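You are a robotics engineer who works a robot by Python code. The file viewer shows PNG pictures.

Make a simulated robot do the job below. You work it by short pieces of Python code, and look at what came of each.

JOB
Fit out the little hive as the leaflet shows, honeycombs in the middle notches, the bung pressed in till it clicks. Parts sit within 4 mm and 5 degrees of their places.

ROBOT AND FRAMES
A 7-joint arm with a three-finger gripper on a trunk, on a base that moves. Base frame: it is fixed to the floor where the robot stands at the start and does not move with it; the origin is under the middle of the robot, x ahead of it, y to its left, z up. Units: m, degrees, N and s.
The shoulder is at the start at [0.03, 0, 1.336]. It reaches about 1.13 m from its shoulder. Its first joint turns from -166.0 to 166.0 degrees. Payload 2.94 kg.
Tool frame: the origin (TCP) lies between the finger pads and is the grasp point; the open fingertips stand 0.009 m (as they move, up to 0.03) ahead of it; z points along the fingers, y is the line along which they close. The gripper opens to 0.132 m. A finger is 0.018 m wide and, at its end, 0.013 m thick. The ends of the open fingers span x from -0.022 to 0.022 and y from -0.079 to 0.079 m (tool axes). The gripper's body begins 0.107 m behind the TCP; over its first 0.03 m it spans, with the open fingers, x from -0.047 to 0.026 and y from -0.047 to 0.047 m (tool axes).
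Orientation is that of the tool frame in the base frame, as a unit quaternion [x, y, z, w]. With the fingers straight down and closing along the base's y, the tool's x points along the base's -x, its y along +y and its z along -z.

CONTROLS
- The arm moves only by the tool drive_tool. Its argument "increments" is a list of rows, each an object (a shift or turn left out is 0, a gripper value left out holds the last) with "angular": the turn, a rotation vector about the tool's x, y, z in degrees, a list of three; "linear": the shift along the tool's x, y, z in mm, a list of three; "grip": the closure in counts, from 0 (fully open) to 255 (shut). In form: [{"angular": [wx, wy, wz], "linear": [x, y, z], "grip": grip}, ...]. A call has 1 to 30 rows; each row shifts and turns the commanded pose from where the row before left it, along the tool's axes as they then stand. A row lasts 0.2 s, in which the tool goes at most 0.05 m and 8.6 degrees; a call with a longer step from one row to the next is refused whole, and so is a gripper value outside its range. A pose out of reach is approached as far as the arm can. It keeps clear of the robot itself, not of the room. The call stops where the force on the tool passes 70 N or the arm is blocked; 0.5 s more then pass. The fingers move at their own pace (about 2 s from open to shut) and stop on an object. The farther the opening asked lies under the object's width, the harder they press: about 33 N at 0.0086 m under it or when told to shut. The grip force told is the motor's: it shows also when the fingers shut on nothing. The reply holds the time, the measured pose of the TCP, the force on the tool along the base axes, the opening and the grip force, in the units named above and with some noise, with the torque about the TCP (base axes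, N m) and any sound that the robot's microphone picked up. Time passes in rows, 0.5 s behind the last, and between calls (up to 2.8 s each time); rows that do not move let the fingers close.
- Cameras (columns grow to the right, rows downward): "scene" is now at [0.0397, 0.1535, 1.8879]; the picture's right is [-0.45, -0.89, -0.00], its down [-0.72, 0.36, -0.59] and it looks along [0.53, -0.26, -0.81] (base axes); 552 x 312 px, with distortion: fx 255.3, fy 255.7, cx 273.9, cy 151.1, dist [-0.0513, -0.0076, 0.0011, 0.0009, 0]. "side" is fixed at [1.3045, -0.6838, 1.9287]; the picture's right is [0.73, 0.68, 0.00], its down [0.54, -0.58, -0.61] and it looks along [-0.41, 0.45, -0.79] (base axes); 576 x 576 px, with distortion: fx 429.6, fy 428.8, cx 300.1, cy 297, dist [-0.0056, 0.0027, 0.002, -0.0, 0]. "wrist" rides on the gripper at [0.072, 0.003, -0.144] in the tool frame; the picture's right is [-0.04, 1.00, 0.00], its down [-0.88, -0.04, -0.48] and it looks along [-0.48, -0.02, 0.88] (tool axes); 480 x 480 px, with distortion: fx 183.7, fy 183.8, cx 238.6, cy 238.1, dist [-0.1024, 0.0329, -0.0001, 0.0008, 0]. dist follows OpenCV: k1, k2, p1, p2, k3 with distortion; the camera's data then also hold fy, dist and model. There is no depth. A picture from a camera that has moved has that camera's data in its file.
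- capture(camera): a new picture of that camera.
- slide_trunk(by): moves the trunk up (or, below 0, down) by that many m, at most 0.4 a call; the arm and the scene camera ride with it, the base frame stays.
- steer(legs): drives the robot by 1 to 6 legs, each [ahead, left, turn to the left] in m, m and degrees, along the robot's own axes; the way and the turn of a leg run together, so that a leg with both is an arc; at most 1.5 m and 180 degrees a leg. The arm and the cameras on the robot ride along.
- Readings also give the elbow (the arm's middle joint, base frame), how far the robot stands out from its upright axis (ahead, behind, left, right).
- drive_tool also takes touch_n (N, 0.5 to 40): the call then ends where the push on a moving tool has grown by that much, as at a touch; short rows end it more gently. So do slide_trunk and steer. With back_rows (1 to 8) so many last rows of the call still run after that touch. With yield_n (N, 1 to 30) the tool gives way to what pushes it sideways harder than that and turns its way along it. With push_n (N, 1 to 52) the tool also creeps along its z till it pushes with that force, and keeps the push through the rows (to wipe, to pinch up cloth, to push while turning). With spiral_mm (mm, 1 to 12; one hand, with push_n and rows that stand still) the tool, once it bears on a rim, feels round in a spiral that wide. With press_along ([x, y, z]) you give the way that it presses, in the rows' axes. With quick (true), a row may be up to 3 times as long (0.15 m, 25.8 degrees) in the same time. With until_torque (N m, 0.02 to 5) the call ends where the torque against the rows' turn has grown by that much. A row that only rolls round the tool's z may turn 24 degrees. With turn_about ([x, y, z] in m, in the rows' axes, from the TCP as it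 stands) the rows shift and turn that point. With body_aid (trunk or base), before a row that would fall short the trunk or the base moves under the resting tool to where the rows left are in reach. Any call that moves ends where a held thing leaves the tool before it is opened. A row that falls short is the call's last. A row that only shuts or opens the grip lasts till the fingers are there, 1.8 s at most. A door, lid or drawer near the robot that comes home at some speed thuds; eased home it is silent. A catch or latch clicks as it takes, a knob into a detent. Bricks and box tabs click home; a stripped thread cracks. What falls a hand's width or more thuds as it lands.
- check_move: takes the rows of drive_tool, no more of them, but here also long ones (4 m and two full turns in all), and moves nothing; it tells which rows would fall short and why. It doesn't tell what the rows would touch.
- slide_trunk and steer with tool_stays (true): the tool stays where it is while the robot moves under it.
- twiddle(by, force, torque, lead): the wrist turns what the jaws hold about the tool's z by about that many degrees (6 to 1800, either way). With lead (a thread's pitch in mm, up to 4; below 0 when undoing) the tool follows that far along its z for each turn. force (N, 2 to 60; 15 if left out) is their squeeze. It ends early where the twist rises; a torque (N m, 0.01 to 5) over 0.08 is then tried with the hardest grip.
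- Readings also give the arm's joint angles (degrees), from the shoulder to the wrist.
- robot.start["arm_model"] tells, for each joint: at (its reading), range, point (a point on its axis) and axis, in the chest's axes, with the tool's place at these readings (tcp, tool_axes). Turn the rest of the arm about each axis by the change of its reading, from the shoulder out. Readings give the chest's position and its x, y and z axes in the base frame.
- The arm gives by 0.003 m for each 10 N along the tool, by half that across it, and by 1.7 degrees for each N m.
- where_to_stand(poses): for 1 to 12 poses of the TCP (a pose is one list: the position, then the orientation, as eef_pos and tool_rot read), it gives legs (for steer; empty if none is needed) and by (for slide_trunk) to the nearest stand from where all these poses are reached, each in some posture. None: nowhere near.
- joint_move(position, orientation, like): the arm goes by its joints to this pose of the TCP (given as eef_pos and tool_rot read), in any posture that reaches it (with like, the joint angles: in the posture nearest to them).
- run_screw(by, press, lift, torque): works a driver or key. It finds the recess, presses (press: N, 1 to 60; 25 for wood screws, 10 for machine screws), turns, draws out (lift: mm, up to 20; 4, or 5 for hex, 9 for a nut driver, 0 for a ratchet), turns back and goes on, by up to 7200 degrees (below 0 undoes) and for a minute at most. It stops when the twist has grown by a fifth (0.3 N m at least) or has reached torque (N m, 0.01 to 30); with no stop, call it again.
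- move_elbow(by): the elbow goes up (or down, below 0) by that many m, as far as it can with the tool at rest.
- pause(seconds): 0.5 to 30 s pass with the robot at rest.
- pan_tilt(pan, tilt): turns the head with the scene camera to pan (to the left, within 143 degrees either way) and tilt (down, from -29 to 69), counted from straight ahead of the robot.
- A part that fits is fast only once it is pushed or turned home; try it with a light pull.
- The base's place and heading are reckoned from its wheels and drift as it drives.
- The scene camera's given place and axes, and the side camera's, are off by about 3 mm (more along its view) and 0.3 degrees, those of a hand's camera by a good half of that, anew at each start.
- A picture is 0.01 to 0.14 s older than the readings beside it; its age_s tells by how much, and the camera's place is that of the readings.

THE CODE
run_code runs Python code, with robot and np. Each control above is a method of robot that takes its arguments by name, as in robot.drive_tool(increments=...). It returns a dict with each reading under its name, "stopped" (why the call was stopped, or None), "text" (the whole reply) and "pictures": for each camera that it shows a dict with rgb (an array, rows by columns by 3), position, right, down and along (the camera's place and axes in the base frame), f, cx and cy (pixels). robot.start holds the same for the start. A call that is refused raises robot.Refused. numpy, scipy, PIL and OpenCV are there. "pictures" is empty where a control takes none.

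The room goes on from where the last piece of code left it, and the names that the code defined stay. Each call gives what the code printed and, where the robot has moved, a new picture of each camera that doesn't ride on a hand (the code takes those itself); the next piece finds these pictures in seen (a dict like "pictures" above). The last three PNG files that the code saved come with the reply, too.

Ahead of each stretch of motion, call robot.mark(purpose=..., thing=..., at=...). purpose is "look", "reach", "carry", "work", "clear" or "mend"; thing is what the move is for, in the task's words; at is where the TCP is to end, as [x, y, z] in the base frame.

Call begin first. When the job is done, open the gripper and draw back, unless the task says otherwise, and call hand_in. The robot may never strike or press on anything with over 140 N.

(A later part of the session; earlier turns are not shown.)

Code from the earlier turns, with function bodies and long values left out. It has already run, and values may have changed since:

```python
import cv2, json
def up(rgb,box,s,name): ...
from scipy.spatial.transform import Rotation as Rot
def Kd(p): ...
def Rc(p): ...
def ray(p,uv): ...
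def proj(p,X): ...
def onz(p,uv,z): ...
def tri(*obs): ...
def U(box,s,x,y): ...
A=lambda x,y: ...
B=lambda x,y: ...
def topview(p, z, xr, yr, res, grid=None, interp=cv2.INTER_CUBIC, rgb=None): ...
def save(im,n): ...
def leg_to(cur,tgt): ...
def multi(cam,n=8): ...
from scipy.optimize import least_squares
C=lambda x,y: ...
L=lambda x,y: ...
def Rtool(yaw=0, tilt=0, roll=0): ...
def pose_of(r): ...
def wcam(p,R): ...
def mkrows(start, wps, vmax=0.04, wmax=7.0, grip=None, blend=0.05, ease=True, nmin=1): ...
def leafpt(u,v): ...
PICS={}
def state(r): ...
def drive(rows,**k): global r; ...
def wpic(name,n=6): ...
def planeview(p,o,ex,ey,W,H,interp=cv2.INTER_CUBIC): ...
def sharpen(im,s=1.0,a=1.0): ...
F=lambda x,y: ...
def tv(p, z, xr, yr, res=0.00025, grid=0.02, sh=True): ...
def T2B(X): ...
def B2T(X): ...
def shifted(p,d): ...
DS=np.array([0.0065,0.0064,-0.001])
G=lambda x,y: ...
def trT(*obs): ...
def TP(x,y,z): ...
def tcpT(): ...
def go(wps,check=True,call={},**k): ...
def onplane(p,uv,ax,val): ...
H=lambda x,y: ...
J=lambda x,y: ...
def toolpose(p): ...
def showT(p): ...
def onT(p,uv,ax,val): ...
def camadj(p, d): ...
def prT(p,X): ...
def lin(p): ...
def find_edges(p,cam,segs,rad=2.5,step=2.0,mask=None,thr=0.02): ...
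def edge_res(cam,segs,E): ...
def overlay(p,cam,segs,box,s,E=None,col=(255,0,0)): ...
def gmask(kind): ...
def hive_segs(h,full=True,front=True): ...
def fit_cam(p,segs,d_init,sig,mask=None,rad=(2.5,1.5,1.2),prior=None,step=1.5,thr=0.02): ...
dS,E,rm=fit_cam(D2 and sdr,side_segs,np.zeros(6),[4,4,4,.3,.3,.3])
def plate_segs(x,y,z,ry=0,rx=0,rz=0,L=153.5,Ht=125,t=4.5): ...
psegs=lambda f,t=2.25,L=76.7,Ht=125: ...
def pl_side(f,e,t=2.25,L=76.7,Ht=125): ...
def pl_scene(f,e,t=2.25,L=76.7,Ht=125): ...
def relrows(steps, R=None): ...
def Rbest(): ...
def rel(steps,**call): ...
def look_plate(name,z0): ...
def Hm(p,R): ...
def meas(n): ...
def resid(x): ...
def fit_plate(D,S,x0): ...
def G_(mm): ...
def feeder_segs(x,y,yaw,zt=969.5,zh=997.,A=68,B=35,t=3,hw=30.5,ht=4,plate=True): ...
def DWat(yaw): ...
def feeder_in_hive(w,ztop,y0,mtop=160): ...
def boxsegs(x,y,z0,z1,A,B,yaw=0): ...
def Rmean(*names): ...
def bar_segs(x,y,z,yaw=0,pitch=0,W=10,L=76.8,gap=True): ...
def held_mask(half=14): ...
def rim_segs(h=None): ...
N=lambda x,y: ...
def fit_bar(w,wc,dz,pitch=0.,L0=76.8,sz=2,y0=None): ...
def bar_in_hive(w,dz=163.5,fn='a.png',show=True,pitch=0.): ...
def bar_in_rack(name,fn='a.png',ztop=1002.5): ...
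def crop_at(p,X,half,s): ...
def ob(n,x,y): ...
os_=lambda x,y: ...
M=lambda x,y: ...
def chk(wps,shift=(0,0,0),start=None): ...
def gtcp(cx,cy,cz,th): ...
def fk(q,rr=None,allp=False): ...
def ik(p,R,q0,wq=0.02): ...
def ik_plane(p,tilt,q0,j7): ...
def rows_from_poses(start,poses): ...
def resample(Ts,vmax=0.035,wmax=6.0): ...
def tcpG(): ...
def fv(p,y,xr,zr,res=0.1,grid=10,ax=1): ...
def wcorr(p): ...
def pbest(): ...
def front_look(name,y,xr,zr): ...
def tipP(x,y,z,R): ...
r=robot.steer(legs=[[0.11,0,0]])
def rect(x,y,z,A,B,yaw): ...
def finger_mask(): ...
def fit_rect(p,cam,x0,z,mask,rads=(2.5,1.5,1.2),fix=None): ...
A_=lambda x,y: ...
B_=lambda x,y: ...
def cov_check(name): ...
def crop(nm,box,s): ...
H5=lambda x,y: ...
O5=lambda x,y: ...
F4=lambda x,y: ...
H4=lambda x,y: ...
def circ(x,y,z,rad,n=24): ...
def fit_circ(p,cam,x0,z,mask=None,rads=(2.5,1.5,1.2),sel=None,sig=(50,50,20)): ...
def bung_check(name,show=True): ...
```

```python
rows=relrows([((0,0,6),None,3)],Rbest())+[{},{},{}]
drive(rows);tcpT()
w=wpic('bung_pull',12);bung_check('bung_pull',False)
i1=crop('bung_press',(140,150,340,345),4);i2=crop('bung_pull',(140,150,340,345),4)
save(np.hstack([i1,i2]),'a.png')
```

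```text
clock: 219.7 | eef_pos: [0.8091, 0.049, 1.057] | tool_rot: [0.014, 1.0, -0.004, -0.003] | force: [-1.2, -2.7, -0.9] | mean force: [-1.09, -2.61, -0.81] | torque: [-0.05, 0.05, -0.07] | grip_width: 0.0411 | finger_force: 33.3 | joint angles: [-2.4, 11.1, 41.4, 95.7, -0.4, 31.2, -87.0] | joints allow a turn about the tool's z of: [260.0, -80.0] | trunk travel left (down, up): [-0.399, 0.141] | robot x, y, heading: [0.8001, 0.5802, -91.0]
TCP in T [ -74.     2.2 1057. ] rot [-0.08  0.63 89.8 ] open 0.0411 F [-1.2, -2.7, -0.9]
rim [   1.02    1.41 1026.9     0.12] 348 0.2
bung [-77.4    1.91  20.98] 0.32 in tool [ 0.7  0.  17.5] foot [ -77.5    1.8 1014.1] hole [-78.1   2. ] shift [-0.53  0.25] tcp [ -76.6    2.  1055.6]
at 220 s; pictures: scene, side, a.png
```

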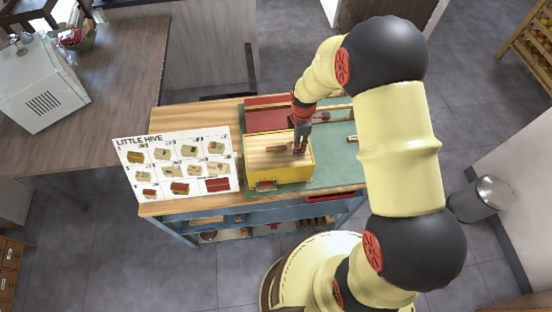

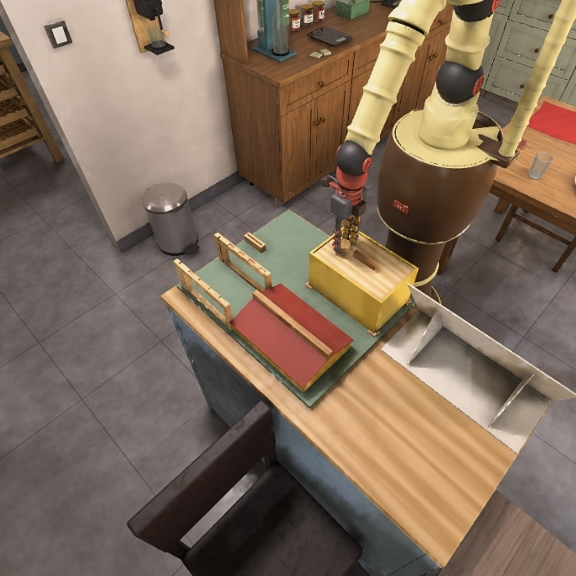

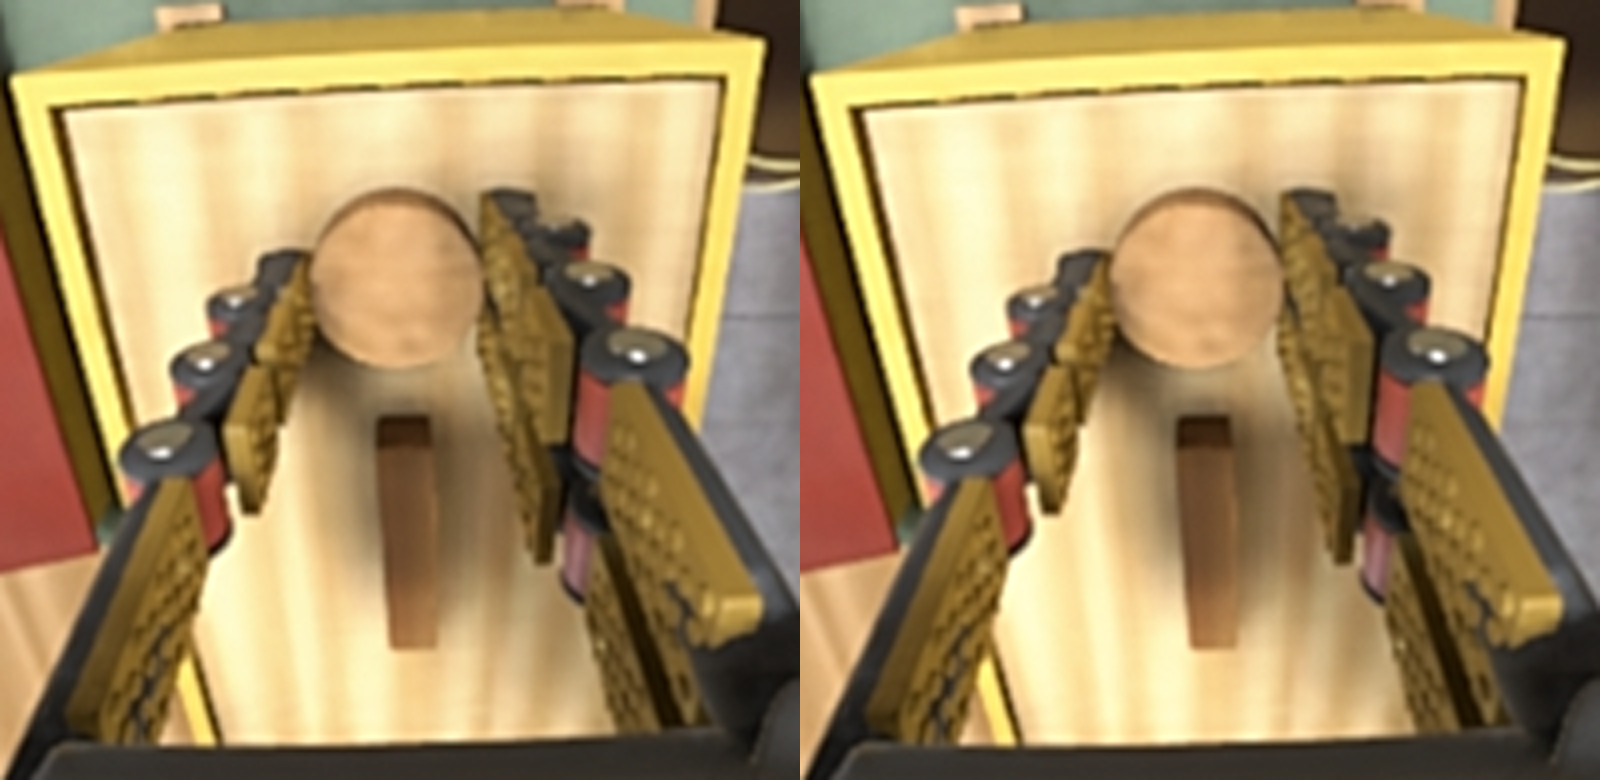

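```python
sd=multi('side',16);PICS['side_roof']=sd
up(sharpen(sd['rgb']),(215,240,425,410),6,'a.png')
gd=PICS['gd_down']
i1=cv2.resize(sharpen(gd['rgb'])[135:310,300:480],None,fx=6,fy=6,interpolation=cv2.INTER_CUBIC)[::-1,::-1]
save(np.ascontiguousarray(i1),'b.png')
lf=PICS['leaf'];save(cv2.resize(sharpen(lf['rgb']),None,fx=2.5,fy=2.5,interpolation=cv2.INTER_CUBIC),'c.png')
```

```text
at 220 s; pictures: a.png, b.png, c.png
```

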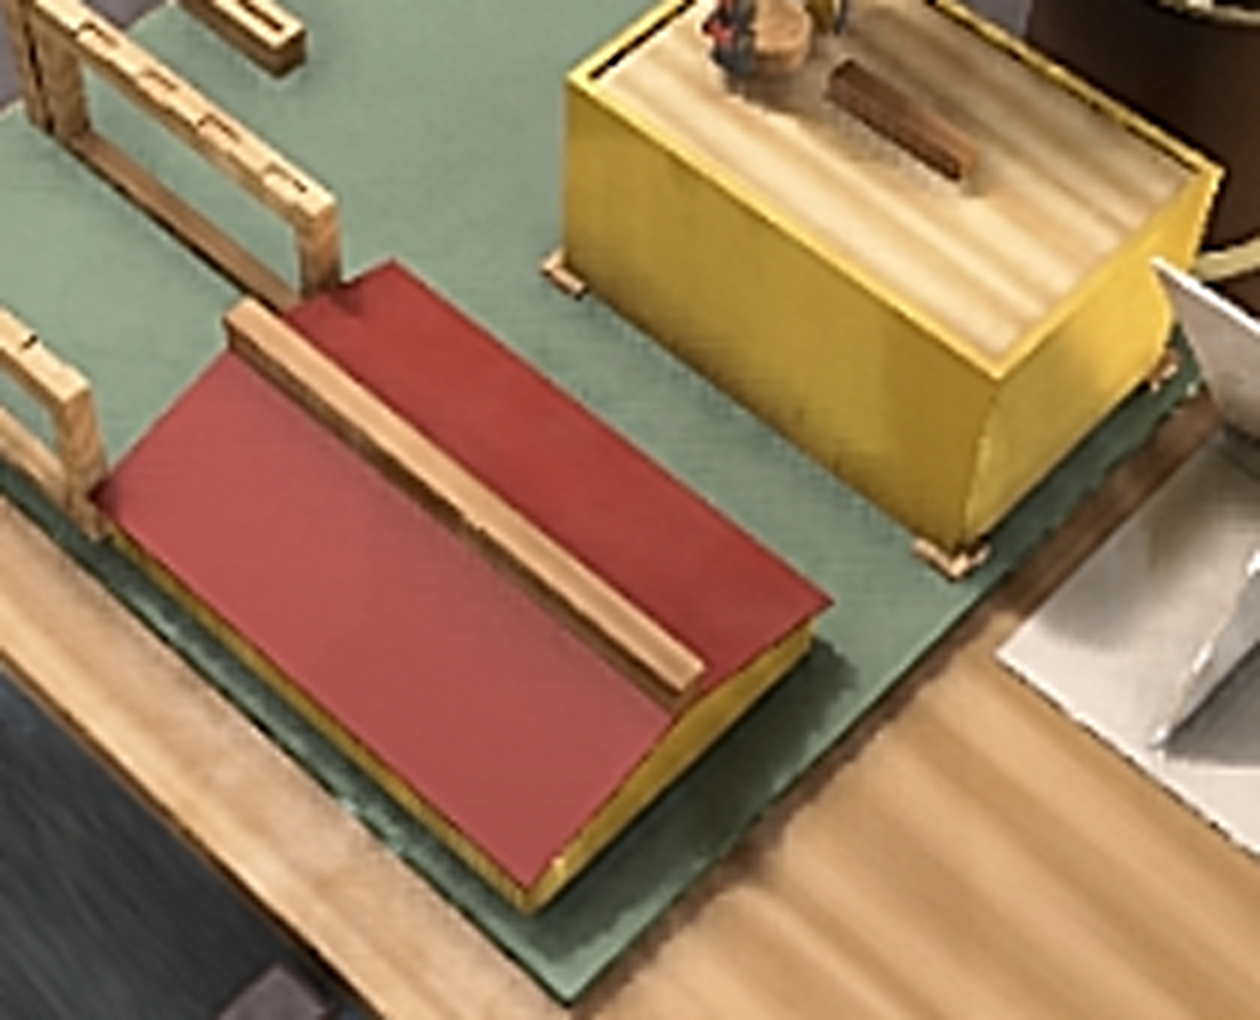

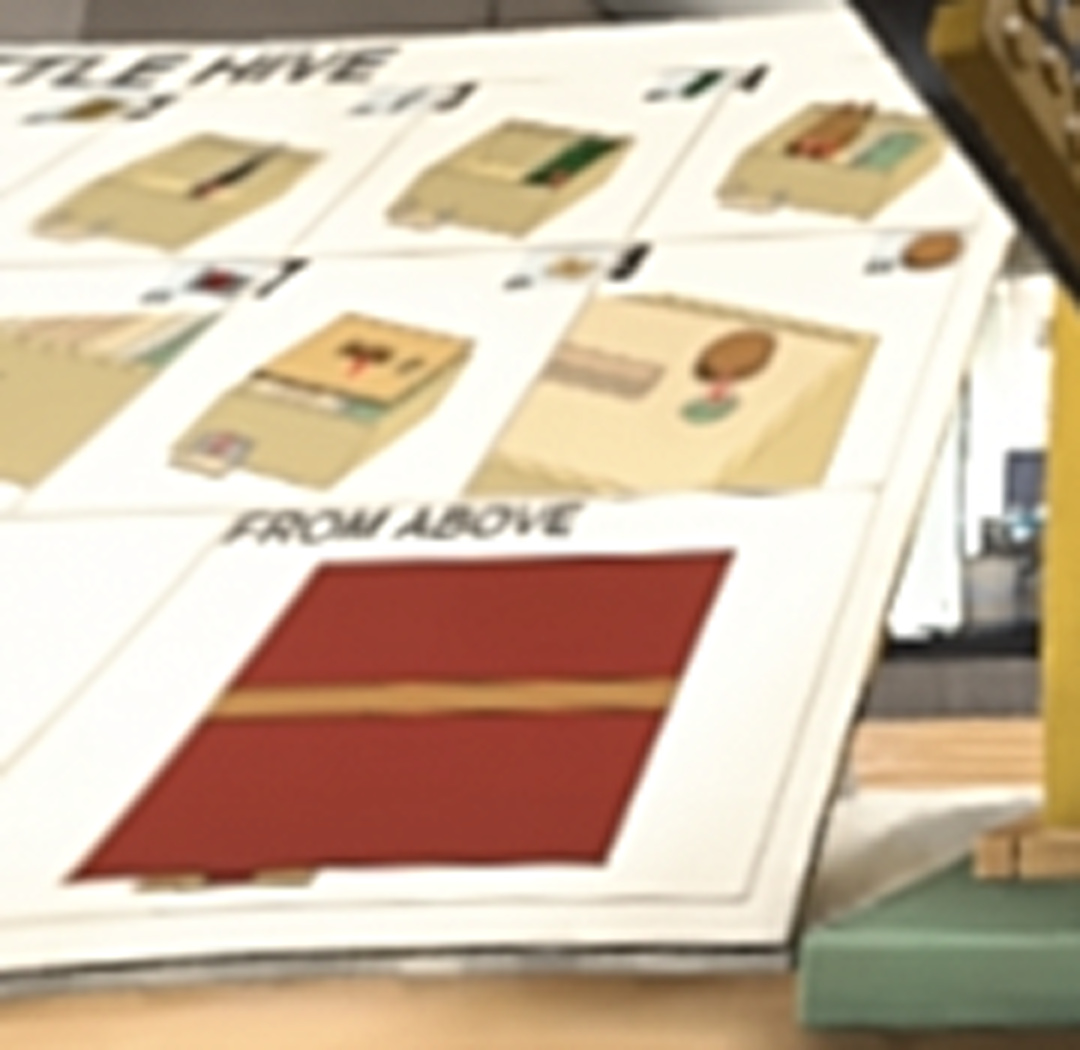

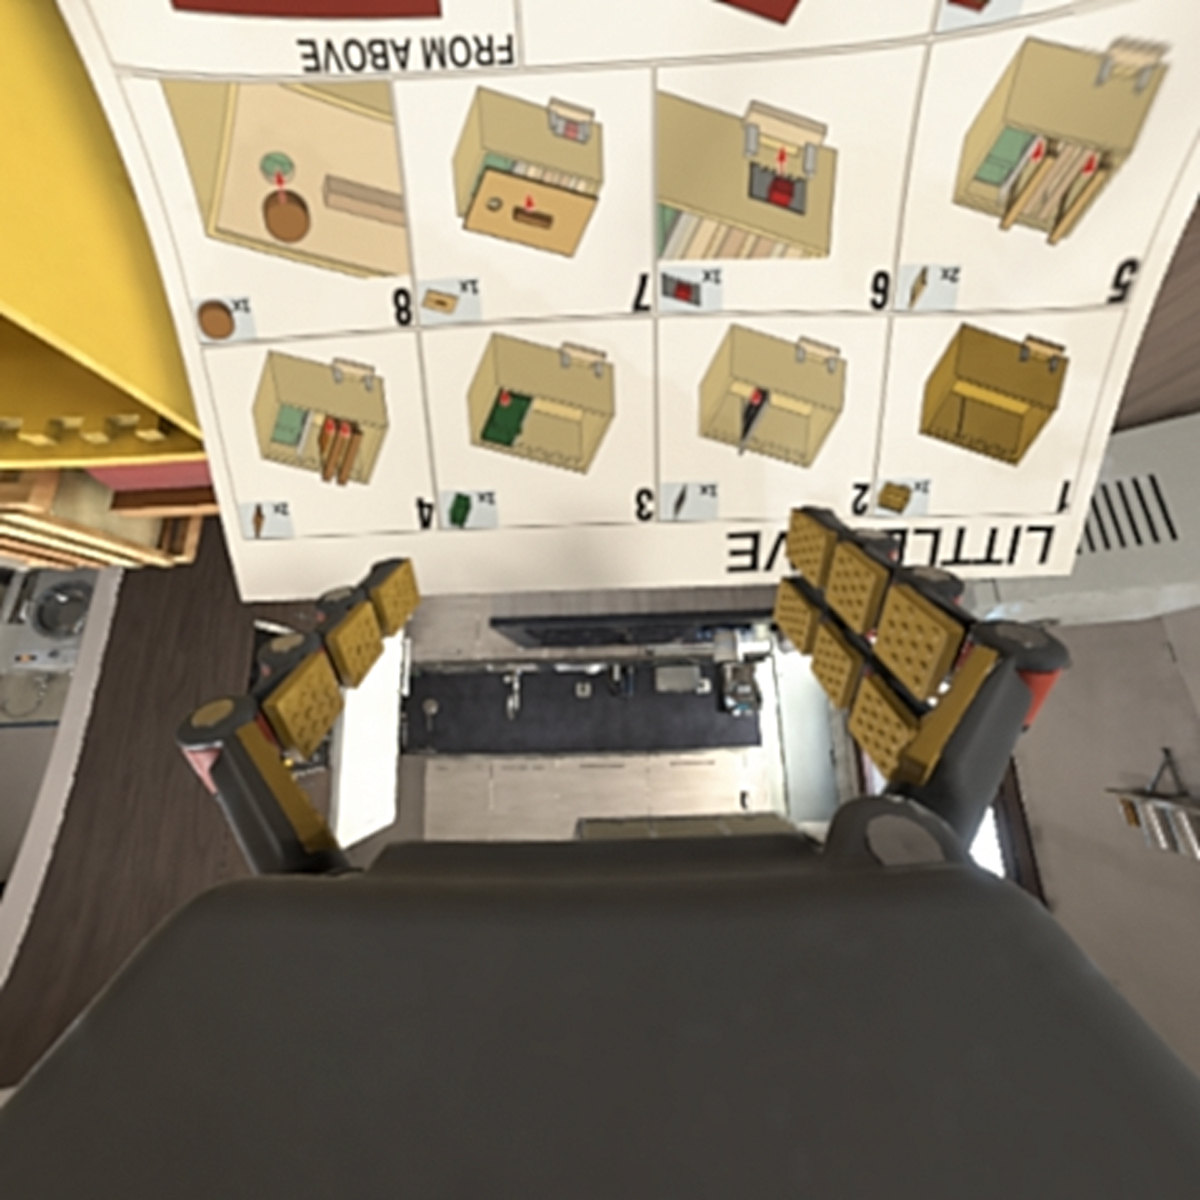

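```python
gs=camadj(shifted(sd,DS),dS)
S6=lambda x,y:U((215,240),6,x,y)
gb=wcorr(PICS['bung_over']);go_=wcorr(PICS['cov_over'])
h2=lambda x,y:np.array([(x+.5)/2-.5,(y+.5)/2-.5])
print('eave -x near',trT((gs,S6(394,260)),(gb,h2(251,267))))
print('eave +x near',trT((gs,S6(833,601)),(gb,h2(333,569)),(go_,h2(319,497))))
print('bar -x near',trT((gs,S6(249,298)),(gb,h2(55,271))))
print('bar -x far',trT((gs,S6(224,319)),(gb,h2(26,273))))
print('bar +x near',trT((gs,S6(708,666)),(gb,h2(229,603)),(go_,h2(200,533))))
print('bar +x far',trT((gs,S6(682,691)),(gb,h2(216,605)),(go_,h2(189,534))))
print('far eaves',onT(gs,S6(90,496),2,921),onT(gs,S6(528,890),2,921),'skirt',onT(gs,S6(530,914),2,877),onT(gs,S6(808,650),2,877))
print('hive corners',onT(gs,S6(567,76),2,1027),onT(gs,S6(997,379),2,1027),onT(gs,S6(1224,172),2,1027))
save(crop('bung_over',(0,110,190,320),5),'a.png')
```

```text
eave -x near (array([-174.1, -162.6,  917.5]), [0.22, 0.57])
eave +x near (array([ 115.2, -163.6,  916.4]), [0.55, 0.93, 1.14])
bar -x near (array([-174.5, -256.1,  969.9]), [0.04, 0.15])
bar -x far (array([-173.4, -273. ,  970.1]), [0.0, 0.02])
bar +x near (array([ 115.1, -255.5,  968.7]), [0.94, 0.87, 0.91])
bar +x far (array([ 116.7, -270.6,  967.9]), [0.09, 0.42, 0.35])
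far eaves [-171.  -365.7  921. ] [ 118.5 -366.1  921. ] skirt [ 112.3 -358.4  877. ] [ 112.2 -170.3  877. ]
hive corners [-129.6  -84.7 1027. ] [ 131.2  -85.5 1027. ] [ 132.1   84.6 1027. ]
at 220 s; pictures: a.png
```

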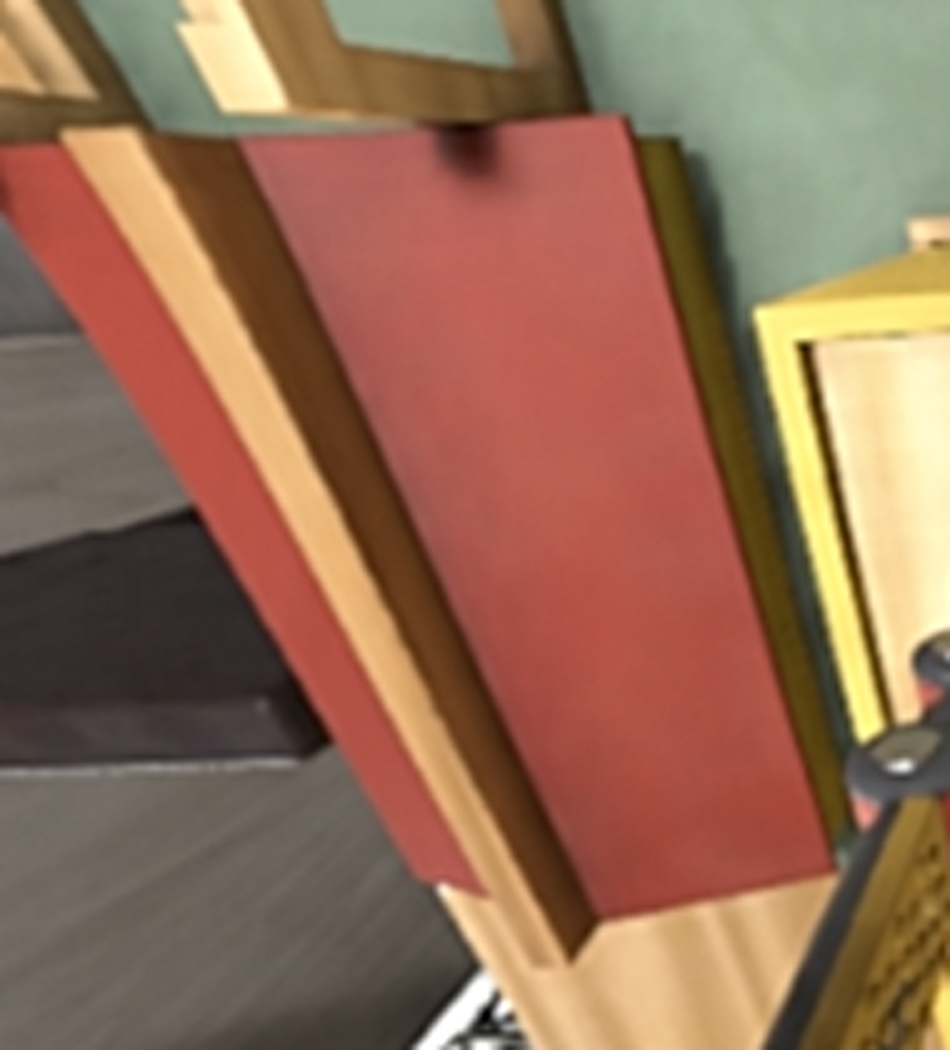

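```python
C5=lambda x,y:U((0,110),5,x,y)
print('bar base',onT(gb,C5(240,142),1,-256),onT(gb,C5(598,920),1,-255.5),onT(gb,C5(141,128),1,-256),onT(gb,C5(572,963),1,-255.5))
p0,R0_=pbest();t0=B2T(p0)*1000
Rr_=Rtool(90)
wps=[(TP(t0[0],t0[1],1090),R0_),(TP(-36,-225,1090),Rr_),(TP(-29.3,-264,1045),Rr_),(TP(-29.3,-264,1012),Rr_)]
rows,poses=mkrows((p0,R0_),wps,vmax=0.035,wmax=7,blend=[0.014,0.06,0.015])
rows=[{'grip':G_(52)},{}]+rows;rows[7]['grip']=G_(38)
for p_,R_ in poses: print(np.round(B2T(p_)*1000),end=' ')
c=robot.check_move(increments=rows)['text'];print(c,len(rows))
if 'every row is in reach' in c:
    robot.mark(purpose='clear',thing='bung',at=[float(v) for v in poses[1][0]])
    drive(rows[:4])
    w=wpic('bung_done',10)
    robot.mark(purpose='reach',thing='roof',at=[float(v) for v in TP(-29.3,-264,982)])
    drive(rows[4:]);tcpT()
    w=wpic('roof_hi',12);g=wcorr(w)
    save(crop('bung_done',(130,120,350,345),4),'a.png')
    save(cv2.resize(sharpen(w['rgb']),None,fx=2,fy=2,interpolation=cv2.INTER_CUBIC),'b.png')
```

```text
bar base [-172.9 -256.   946.5] [ 111.6 -255.5  948.9] [-174.5 -256.   969.2] [ 114.1 -255.5  969.9]
[ -75.    2. 1066.] [ -75.   -1. 1087.] [ -70.  -30. 1090.] [ -64.  -61. 1090.] [ -59.  -93. 1090.] [ -53. -125. 1090.] [ -48. -156. 1090.] [ -42. -193. 1089.] [ -36. -223. 1082.] [ -33. -243. 1069.] [ -30. -261. 1045.] [ -29. -264. 1022.] [ -29. -264. 1012.] every row is in reach 15
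clock: 221.6 | eef_pos: [0.8079, 0.0482, 1.0869] | tool_rot: [0.013, 1.0, -0.002, 0.0] | force: [0.9, 0.1, -1.0] | torque: [0.02, 0.0, 0.04] | grip_width: 0.0515 | finger_force: 0.1 | joint angles: [-2.1, 9.0, 39.8, 96.3, 0.2, 34.5, -87.7] | joints allow a turn about the tool's z of: [260.0, -80.0] | trunk travel left (down, up): [-0.399, 0.141] | robot x, y, heading: [0.8001, 0.5803, -91.0]
clock: 224.3 | eef_pos: [0.8484, -0.2182, 1.0119] | tool_rot: [0.014, 1.0, 0.001, 0.003] | force: [-0.2, 0.5, -0.1] | torque: [-0.01, 0.02, -0.01] | grip_width: 0.0375 | finger_force: 0.0 | joint angles: [-4.6, 52.6, 22.1, 50.5, 0.6, 54.5, -85.4] | joints allow a turn about the tool's z of: [250.0, -80.0] | trunk travel left (down, up): [-0.399, 0.141] | robot x, y, heading: [0.8001, 0.5802, -91.0]
TCP in T [ -28.2 -264.  1011.9] rot [-0.18 -0.36 89.8 ] open 0.0375 F [-0.2, 0.5, -0.1]
at 224 s; pictures: scene, side, a.png, b.png
```

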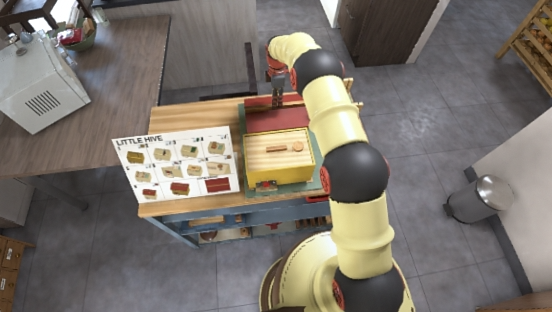

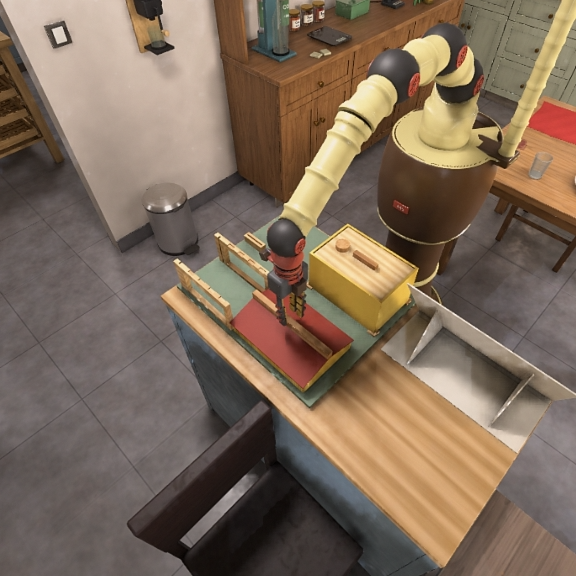

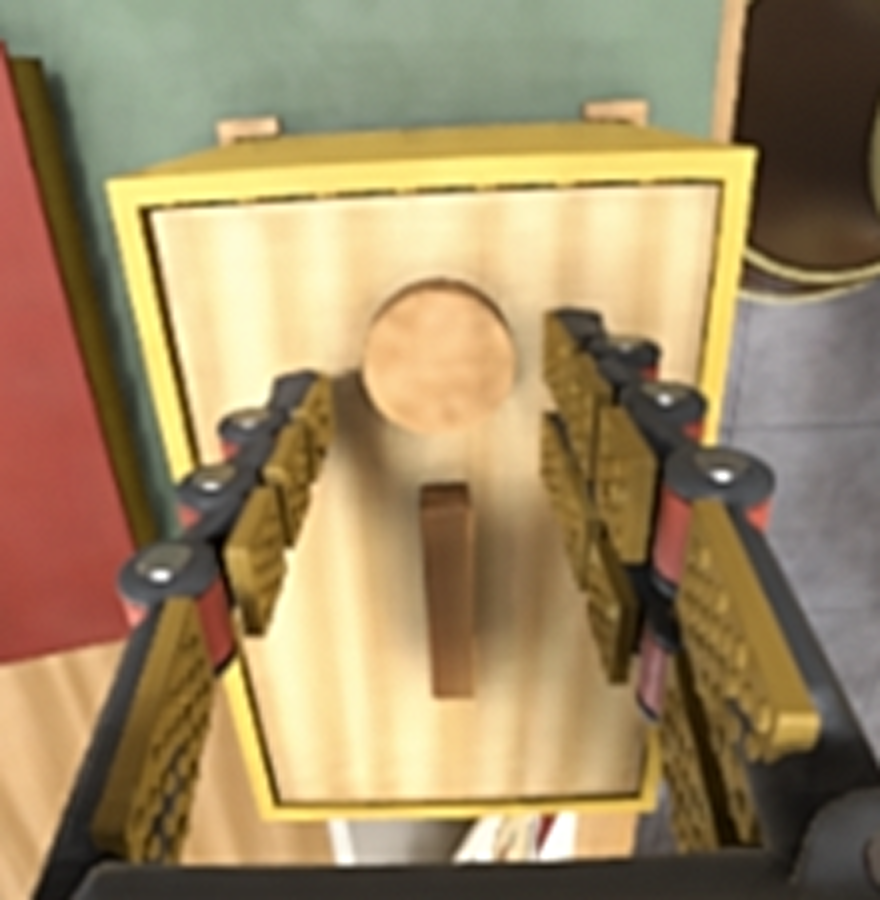

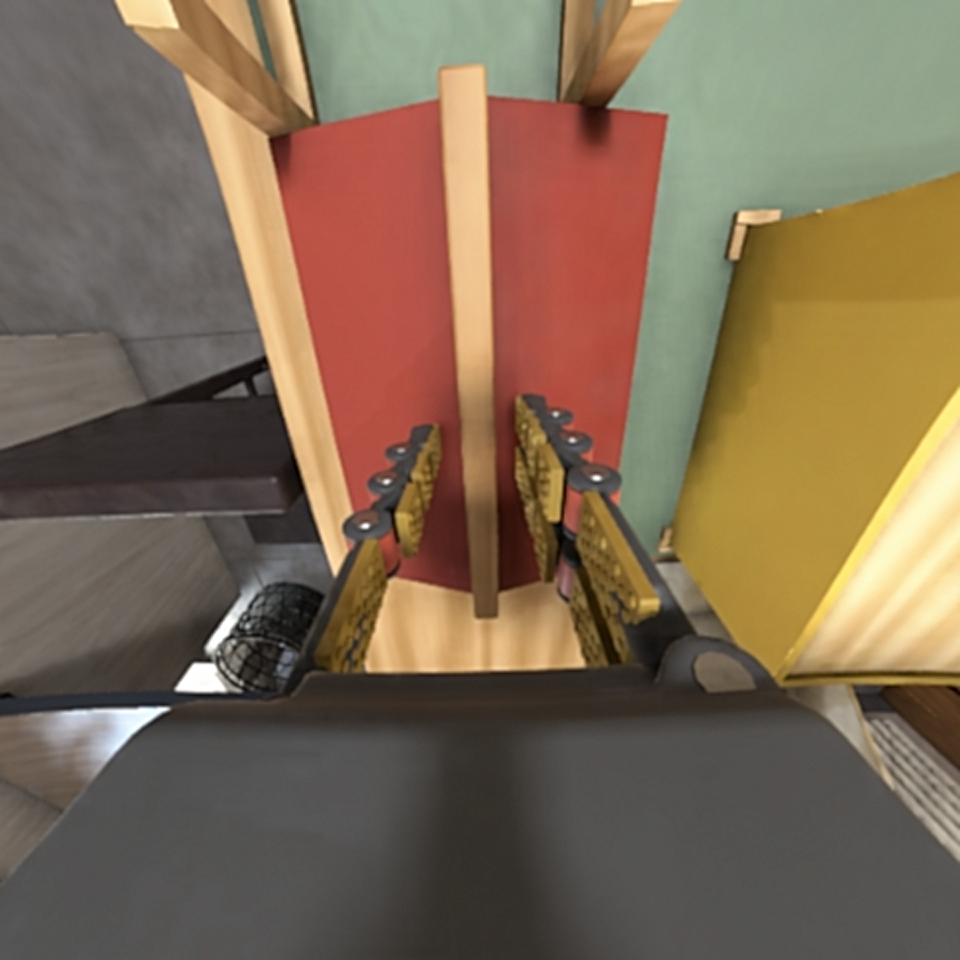

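```python
RM=dict(A=144.7,B=101.3,ze=917.0,zr=947.5,zt=969.5,b=8.0)
def roof_pts(v,M=None):
    M=M or RM
    # v: x,y,dz,yaw,rx,ry ; turned about the bar's middle
    Rm=Rot.from_euler('zyx',np.radians([v[3],v[5],v[4]])).as_matrix()
    return lambda u,w_,z:np.array([v[0],v[1],960+v[2]])+Rm@np.array([u,w_,z-960])
def roof_segs(v,M=None):
    M=M or RM;f=roof_pts(v,M);A,B,ze,zr,zt,b=[M[k] for k in('A','B','ze','zr','zt','b')];S=[]
    for e in(1,-1):
        S+=[(f(-A,e*B,ze),f(A,e*B,ze)),(f(-A,e*b,zt),f(A,e*b,zt)),(f(e*A,-b*.7,zt),f(e*A,b*.7,zt))]
        for g_ in(1,-1):S.append((f(e*A,g_*B,ze),f(e*A,g_*(b+6),zr-6*(zr-ze)/(B-b))))
    return S
mf=np.zeros((480,480),np.uint8);mf[334:]=1
cv2.fillPoly(mf,[np.array([[190,215],[223,208],[223,240],[200,290],[186,335],[140,335],[165,255],[180,232]])],1)
cv2.fillPoly(mf,[np.array([[255,194],[278,194],[300,215],[316,235],[350,335],[286,335],[262,280],[255,240]])],1)
w=PICS['roof_hi'];g=wcorr(w);tp=toolpose(w);print(B2T(tp[0])*1000,np.degrees(Rot.from_matrix(tp[1]@Rr_.T).as_rotvec()))
v=np.array([-29.3,-264,0,0,0,0.]);keys=['A','B','ze','zr','zt','b'];m0=np.array([RM[k] for k in keys]);x=np.r_[v[[0,1,3]],m0]
def unpack(x): return np.array([x[0],x[1],0,x[2],0,0]),dict(zip(keys,x[3:]))
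for ra in(3,1.6,1.2):
    E=find_edges(w,g,roof_segs(*unpack(x)),rad=ra,mask=mf,step=1.5)
    s=least_squares(lambda u:np.r_[edge_res(g,roof_segs(*unpack(u)),E)/0.3,(u[3:]-m0)/np.array([.4,1,1,1,1,1])],x,loss='soft_l1');x=s.x
print(np.round(x,2),len(E),np.sqrt(np.mean((s.fun[:-6]*.3)**2)))
save(overlay(w,g,roof_segs(*unpack(x)),(110,10,370,330),4,E,col=(0,255,255)),'a.png')
print('rack posts',onT(g,h2(607,104),1,-200),onT(g,h2(680,0),1,-200))
```

```text
[ -29.3952 -263.657  1012.8235] [ 0.1543 -0.446  -0.0433]
[ -27.88 -263.32    0.09  146.79  102.33  918.46  947.9   971.61    8.85] 708 0.2827158674644271
rack posts [-170.9 -200.   944.9] [-170.5 -200.  1004.3]
at 224 s; pictures: a.png
```

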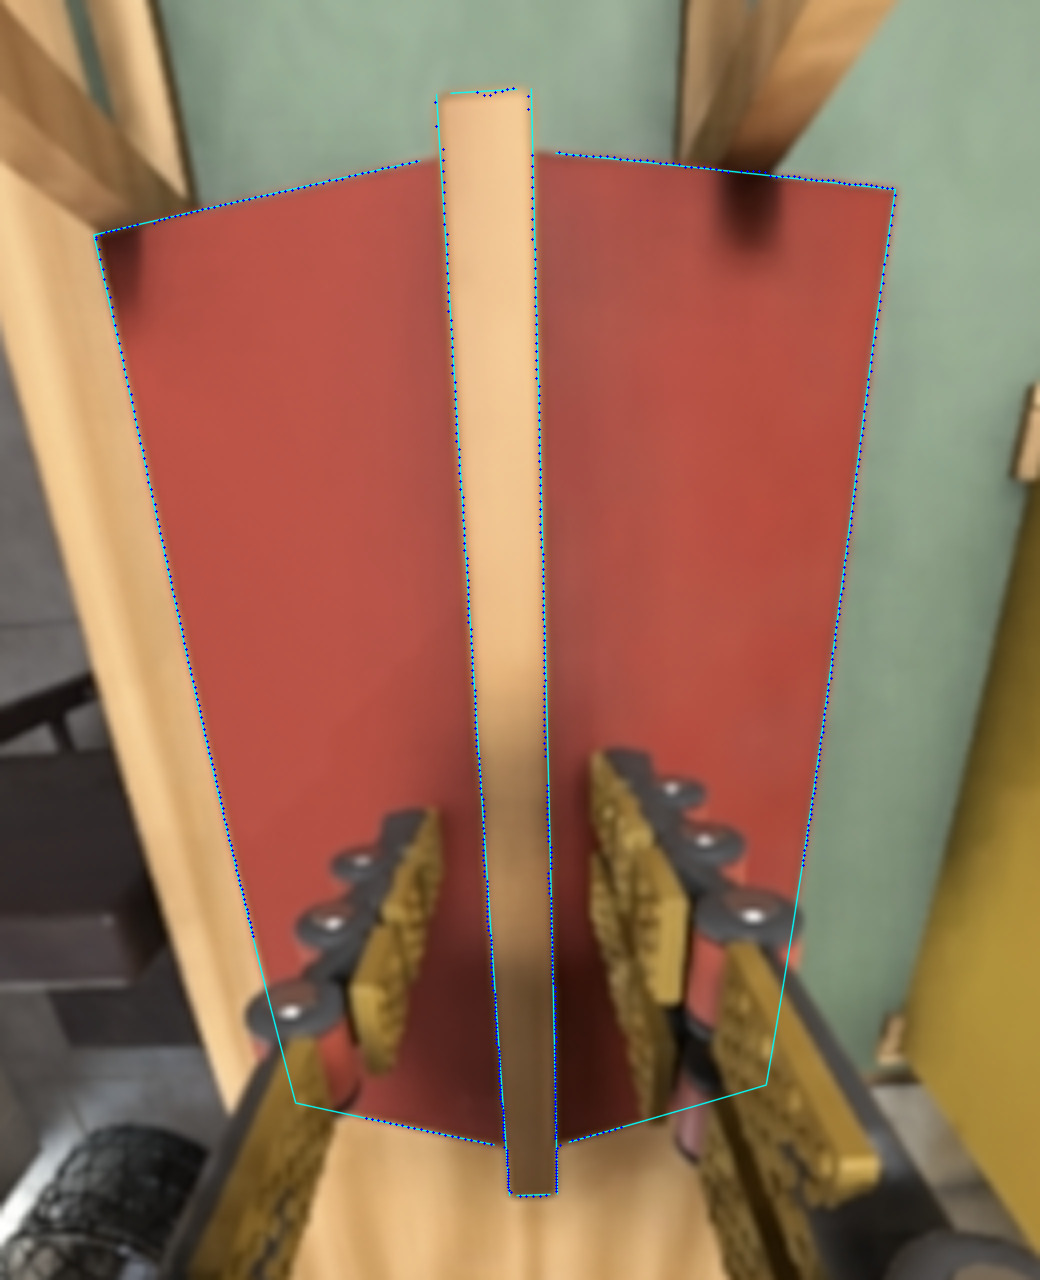

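```python
rel([((0.8,0.4,-16),(0,0.35,0.15),3,G_(29)),((0,0,-13.5),None,4)],touch_n=4)
print(r['stopped'])
drive([{'grip':G_(4)},{},{}]);tcpT()
def roof_fit(name,x0,free=True,mask=mf,show=True):
    w=PICS[name];g=wcorr(w);tp=toolpose(w);print('tcp',np.round(B2T(tp[0])*1000,1),np.round(np.degrees(Rot.from_matrix(tp[1]@Rr_.T).as_rotvec()),2))
    x=np.array(x0,float);m0=x[3:].copy()
    for ra in(3,1.6,1.2):
        E=find_edges(w,g,roof_segs(*unpack(x)),rad=ra,mask=mask,step=1.5)
        s=least_squares(lambda u:np.r_[edge_res(g,roof_segs(*unpack(u)),E)/0.3,(u[3:]-m0)/np.array([.4,1,1,1,1,1])],x,loss='soft_l1');x=s.x
    print(np.round(x,2),len(E),np.sqrt(np.mean((s.fun[:-6]*.3)**2)))
    if show: save(overlay(w,g,roof_segs(*unpack(x)),(70,0,410,340),3,E,col=(0,255,255)),'a.png')
    return x
x_hi=x.copy()
w=wpic('roof_held',12);x_held=roof_fit('roof_held',x_hi)
```

```text
clock: 226.3 | eef_pos: [0.8503, -0.2164, 0.9819] | tool_rot: [0.007, 1.0, 0.004, -0.001] | force: [0.0, -0.1, 0.0] | torque: [-0.02, 0.02, -0.02] | grip_width: 0.0287 | finger_force: 0.1 | joint angles: [-5.0, 55.3, 22.3, 49.2, -0.1, 53.3, -85.2] | joints allow a turn about the tool's z of: [250.0, -80.0] | trunk travel left (down, up): [-0.399, 0.141] | robot x, y, heading: [0.8001, 0.5802, -91.0]
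TCP in T [ -26.3 -262.1  981.9] rot [ 0.45 -0.28 90.6 ] open 0.0287 F [0.0, -0.1, 0.0]
None
clock: 227.6 | eef_pos: [0.8471, -0.2163, 0.9815] | tool_rot: [0.01, 1.0, 0.004, 0.002] | force: [0.4, 0.4, 0.5] | mean force: [-0.01, 0.18, 0.13] | torque: [0.03, -0.03, -0.07] | grip_width: 0.0182 | finger_force: 32.8 | joint angles: [-4.8, 55.3, 22.3, 49.2, 0.4, 53.2, -85.5] | joints allow a turn about the tool's z of: [250.0, -80.0] | trunk travel left (down, up): [-0.399, 0.141] | robot x, y, heading: [0.8001, 0.5802, -91.0]
TCP in T [ -29.5 -262.1  981.5] rot [ 0.17 -0.54 90.25] open 0.0182 F [0.4, 0.4, 0.5]
tcp [ -29.4 -264.2  981.3] [ 0.33 -0.2   0.23]
[ -29.25 -263.87    0.07  146.48  102.12  917.85  946.97  971.48    8.86] 803 0.32453377757705293
at 228 s; pictures: scene, side, a.png
```

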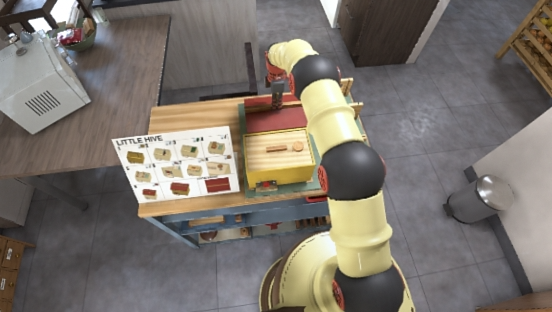

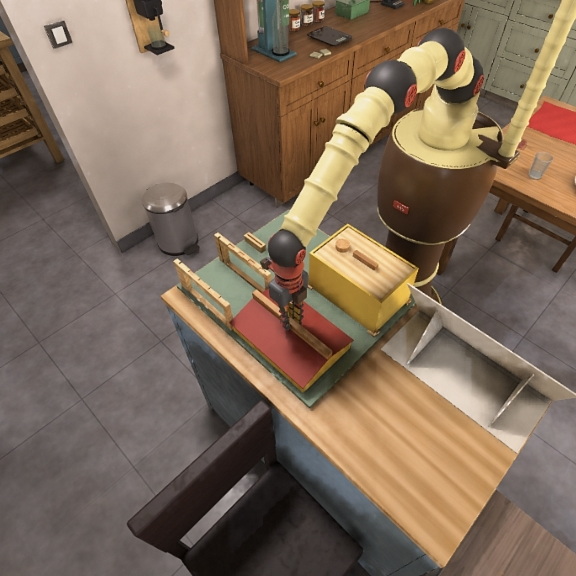

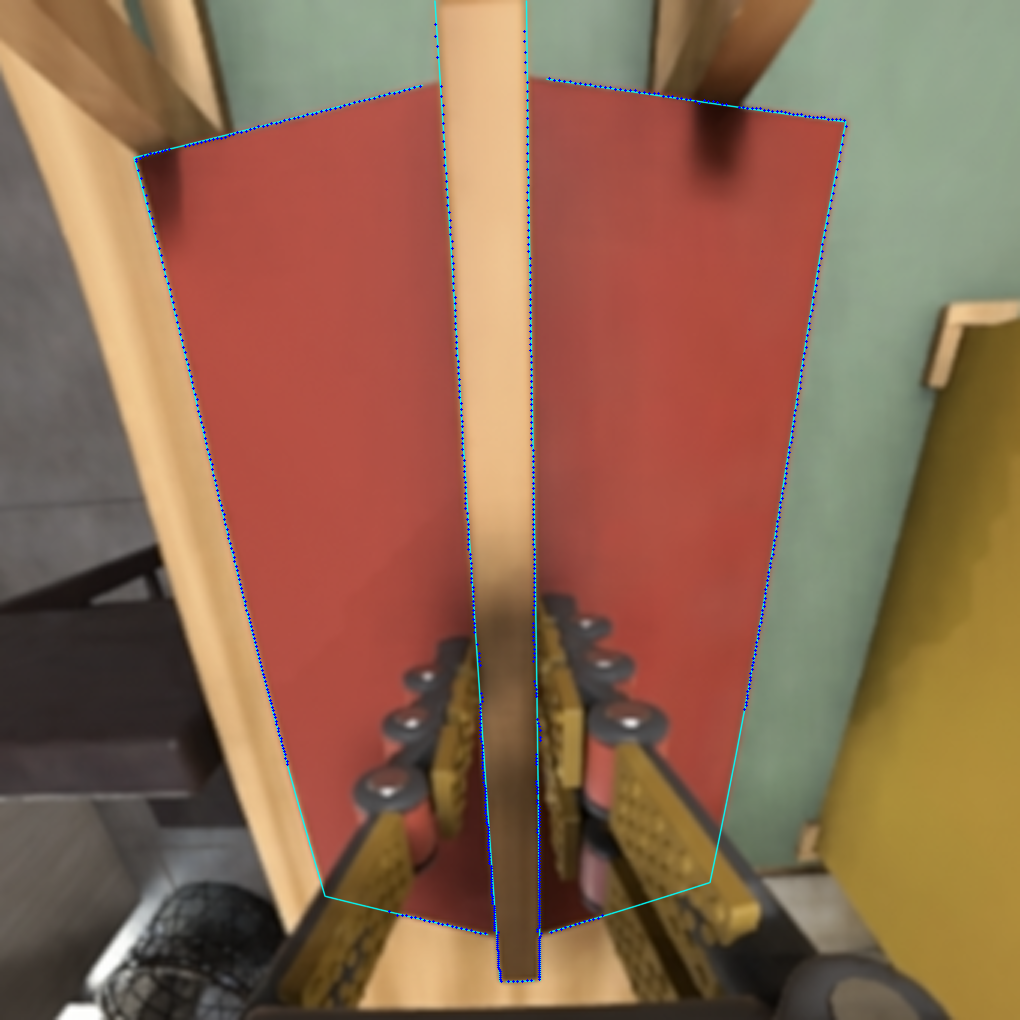

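```python
p0,R0_=pbest();t0=B2T(p0)*1000;print(t0)
Rh=Rot.from_euler('z',np.radians(0.03)).as_matrix()@R0_
wps=[(TP(t0[0]+9,t0[1],t0[2]+14),R0_),(TP(t0[0]+16,t0[1]+8,1172),R0_),(TP(0.9,1.2,1168),Rh),(TP(0.9,1.2,1140),Rh)]
rows,poses=mkrows((p0,R0_),wps,vmax=0.03,wmax=7,blend=[0.007,0.04,0.014])
for p_,R_ in poses: print(np.round(B2T(p_)*1000),end=' ')
c=robot.check_move(increments=rows)['text'];print(c,len(rows))
if 'every row is in reach' in c:
    robot.mark(purpose='carry',thing='roof',at=[float(v) for v in TP(0.9,1.2,1112)])
    drive(rows);tcpT()
    w=wpic('roof_over',12);g=wcorr(w)
    sd2=multi('side',16);PICS['side_over']=sd2;sc2=multi('scene',16);PICS['sc_over']=sc2
    up(sharpen(sd2['rgb']),(290,190,440,345),7,'a.png')
    up(sharpen(sc2['rgb']),(225,95,335,200),9,'c.png')
    save(cv2.resize(sharpen(w['rgb']),None,fx=2,fy=2,interpolation=cv2.INTER_CUBIC),'b.png')
```

```text
[ -29.44   -263.1281  981.4004]
[ -25. -263.  989.] [ -20. -262. 1010.] [ -19. -261. 1040.] [ -18. -260. 1069.] [ -16. -258. 1099.] [ -15. -257. 1129.] [ -14. -252. 1154.] [ -12. -236. 1168.] [ -11. -210. 1171.] [  -9. -180. 1171.] [  -8. -150. 1170.] [  -6. -121. 1170.] [  -4.  -91. 1169.] [  -3.  -61. 1169.] [  -1.  -32. 1169.] [   1.   -4. 1166.] [   1.    1. 1149.] [   1.    1. 1140.] every row is in reach 18
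clock: 232.3 | eef_pos: [0.8846, 0.0449, 1.1389] | tool_rot: [0.007, 1.0, 0.002, 0.003] | force: [-0.2, 0.1, -5.1] | torque: [-0.02, -0.06, 0.01] | grip_width: 0.0182 | finger_force: 32.8 | joint angles: [-10.5, 6.4, 36.3, 96.0, 0.6, 41.4, -80.2] | joints allow a turn about the tool's z of: [250.0, -90.0] | trunk travel left (down, up): [-0.399, 0.141] | robot x, y, heading: [0.8001, 0.5802, -91.0]
TCP in T [   1.6   -0.1 1138.9] rot [-0.1  -0.45 90.6 ] open 0.0182 F [-0.2, 0.1, -5.1]
at 232 s; pictures: scene, side, a.png, c.png, b.png
```

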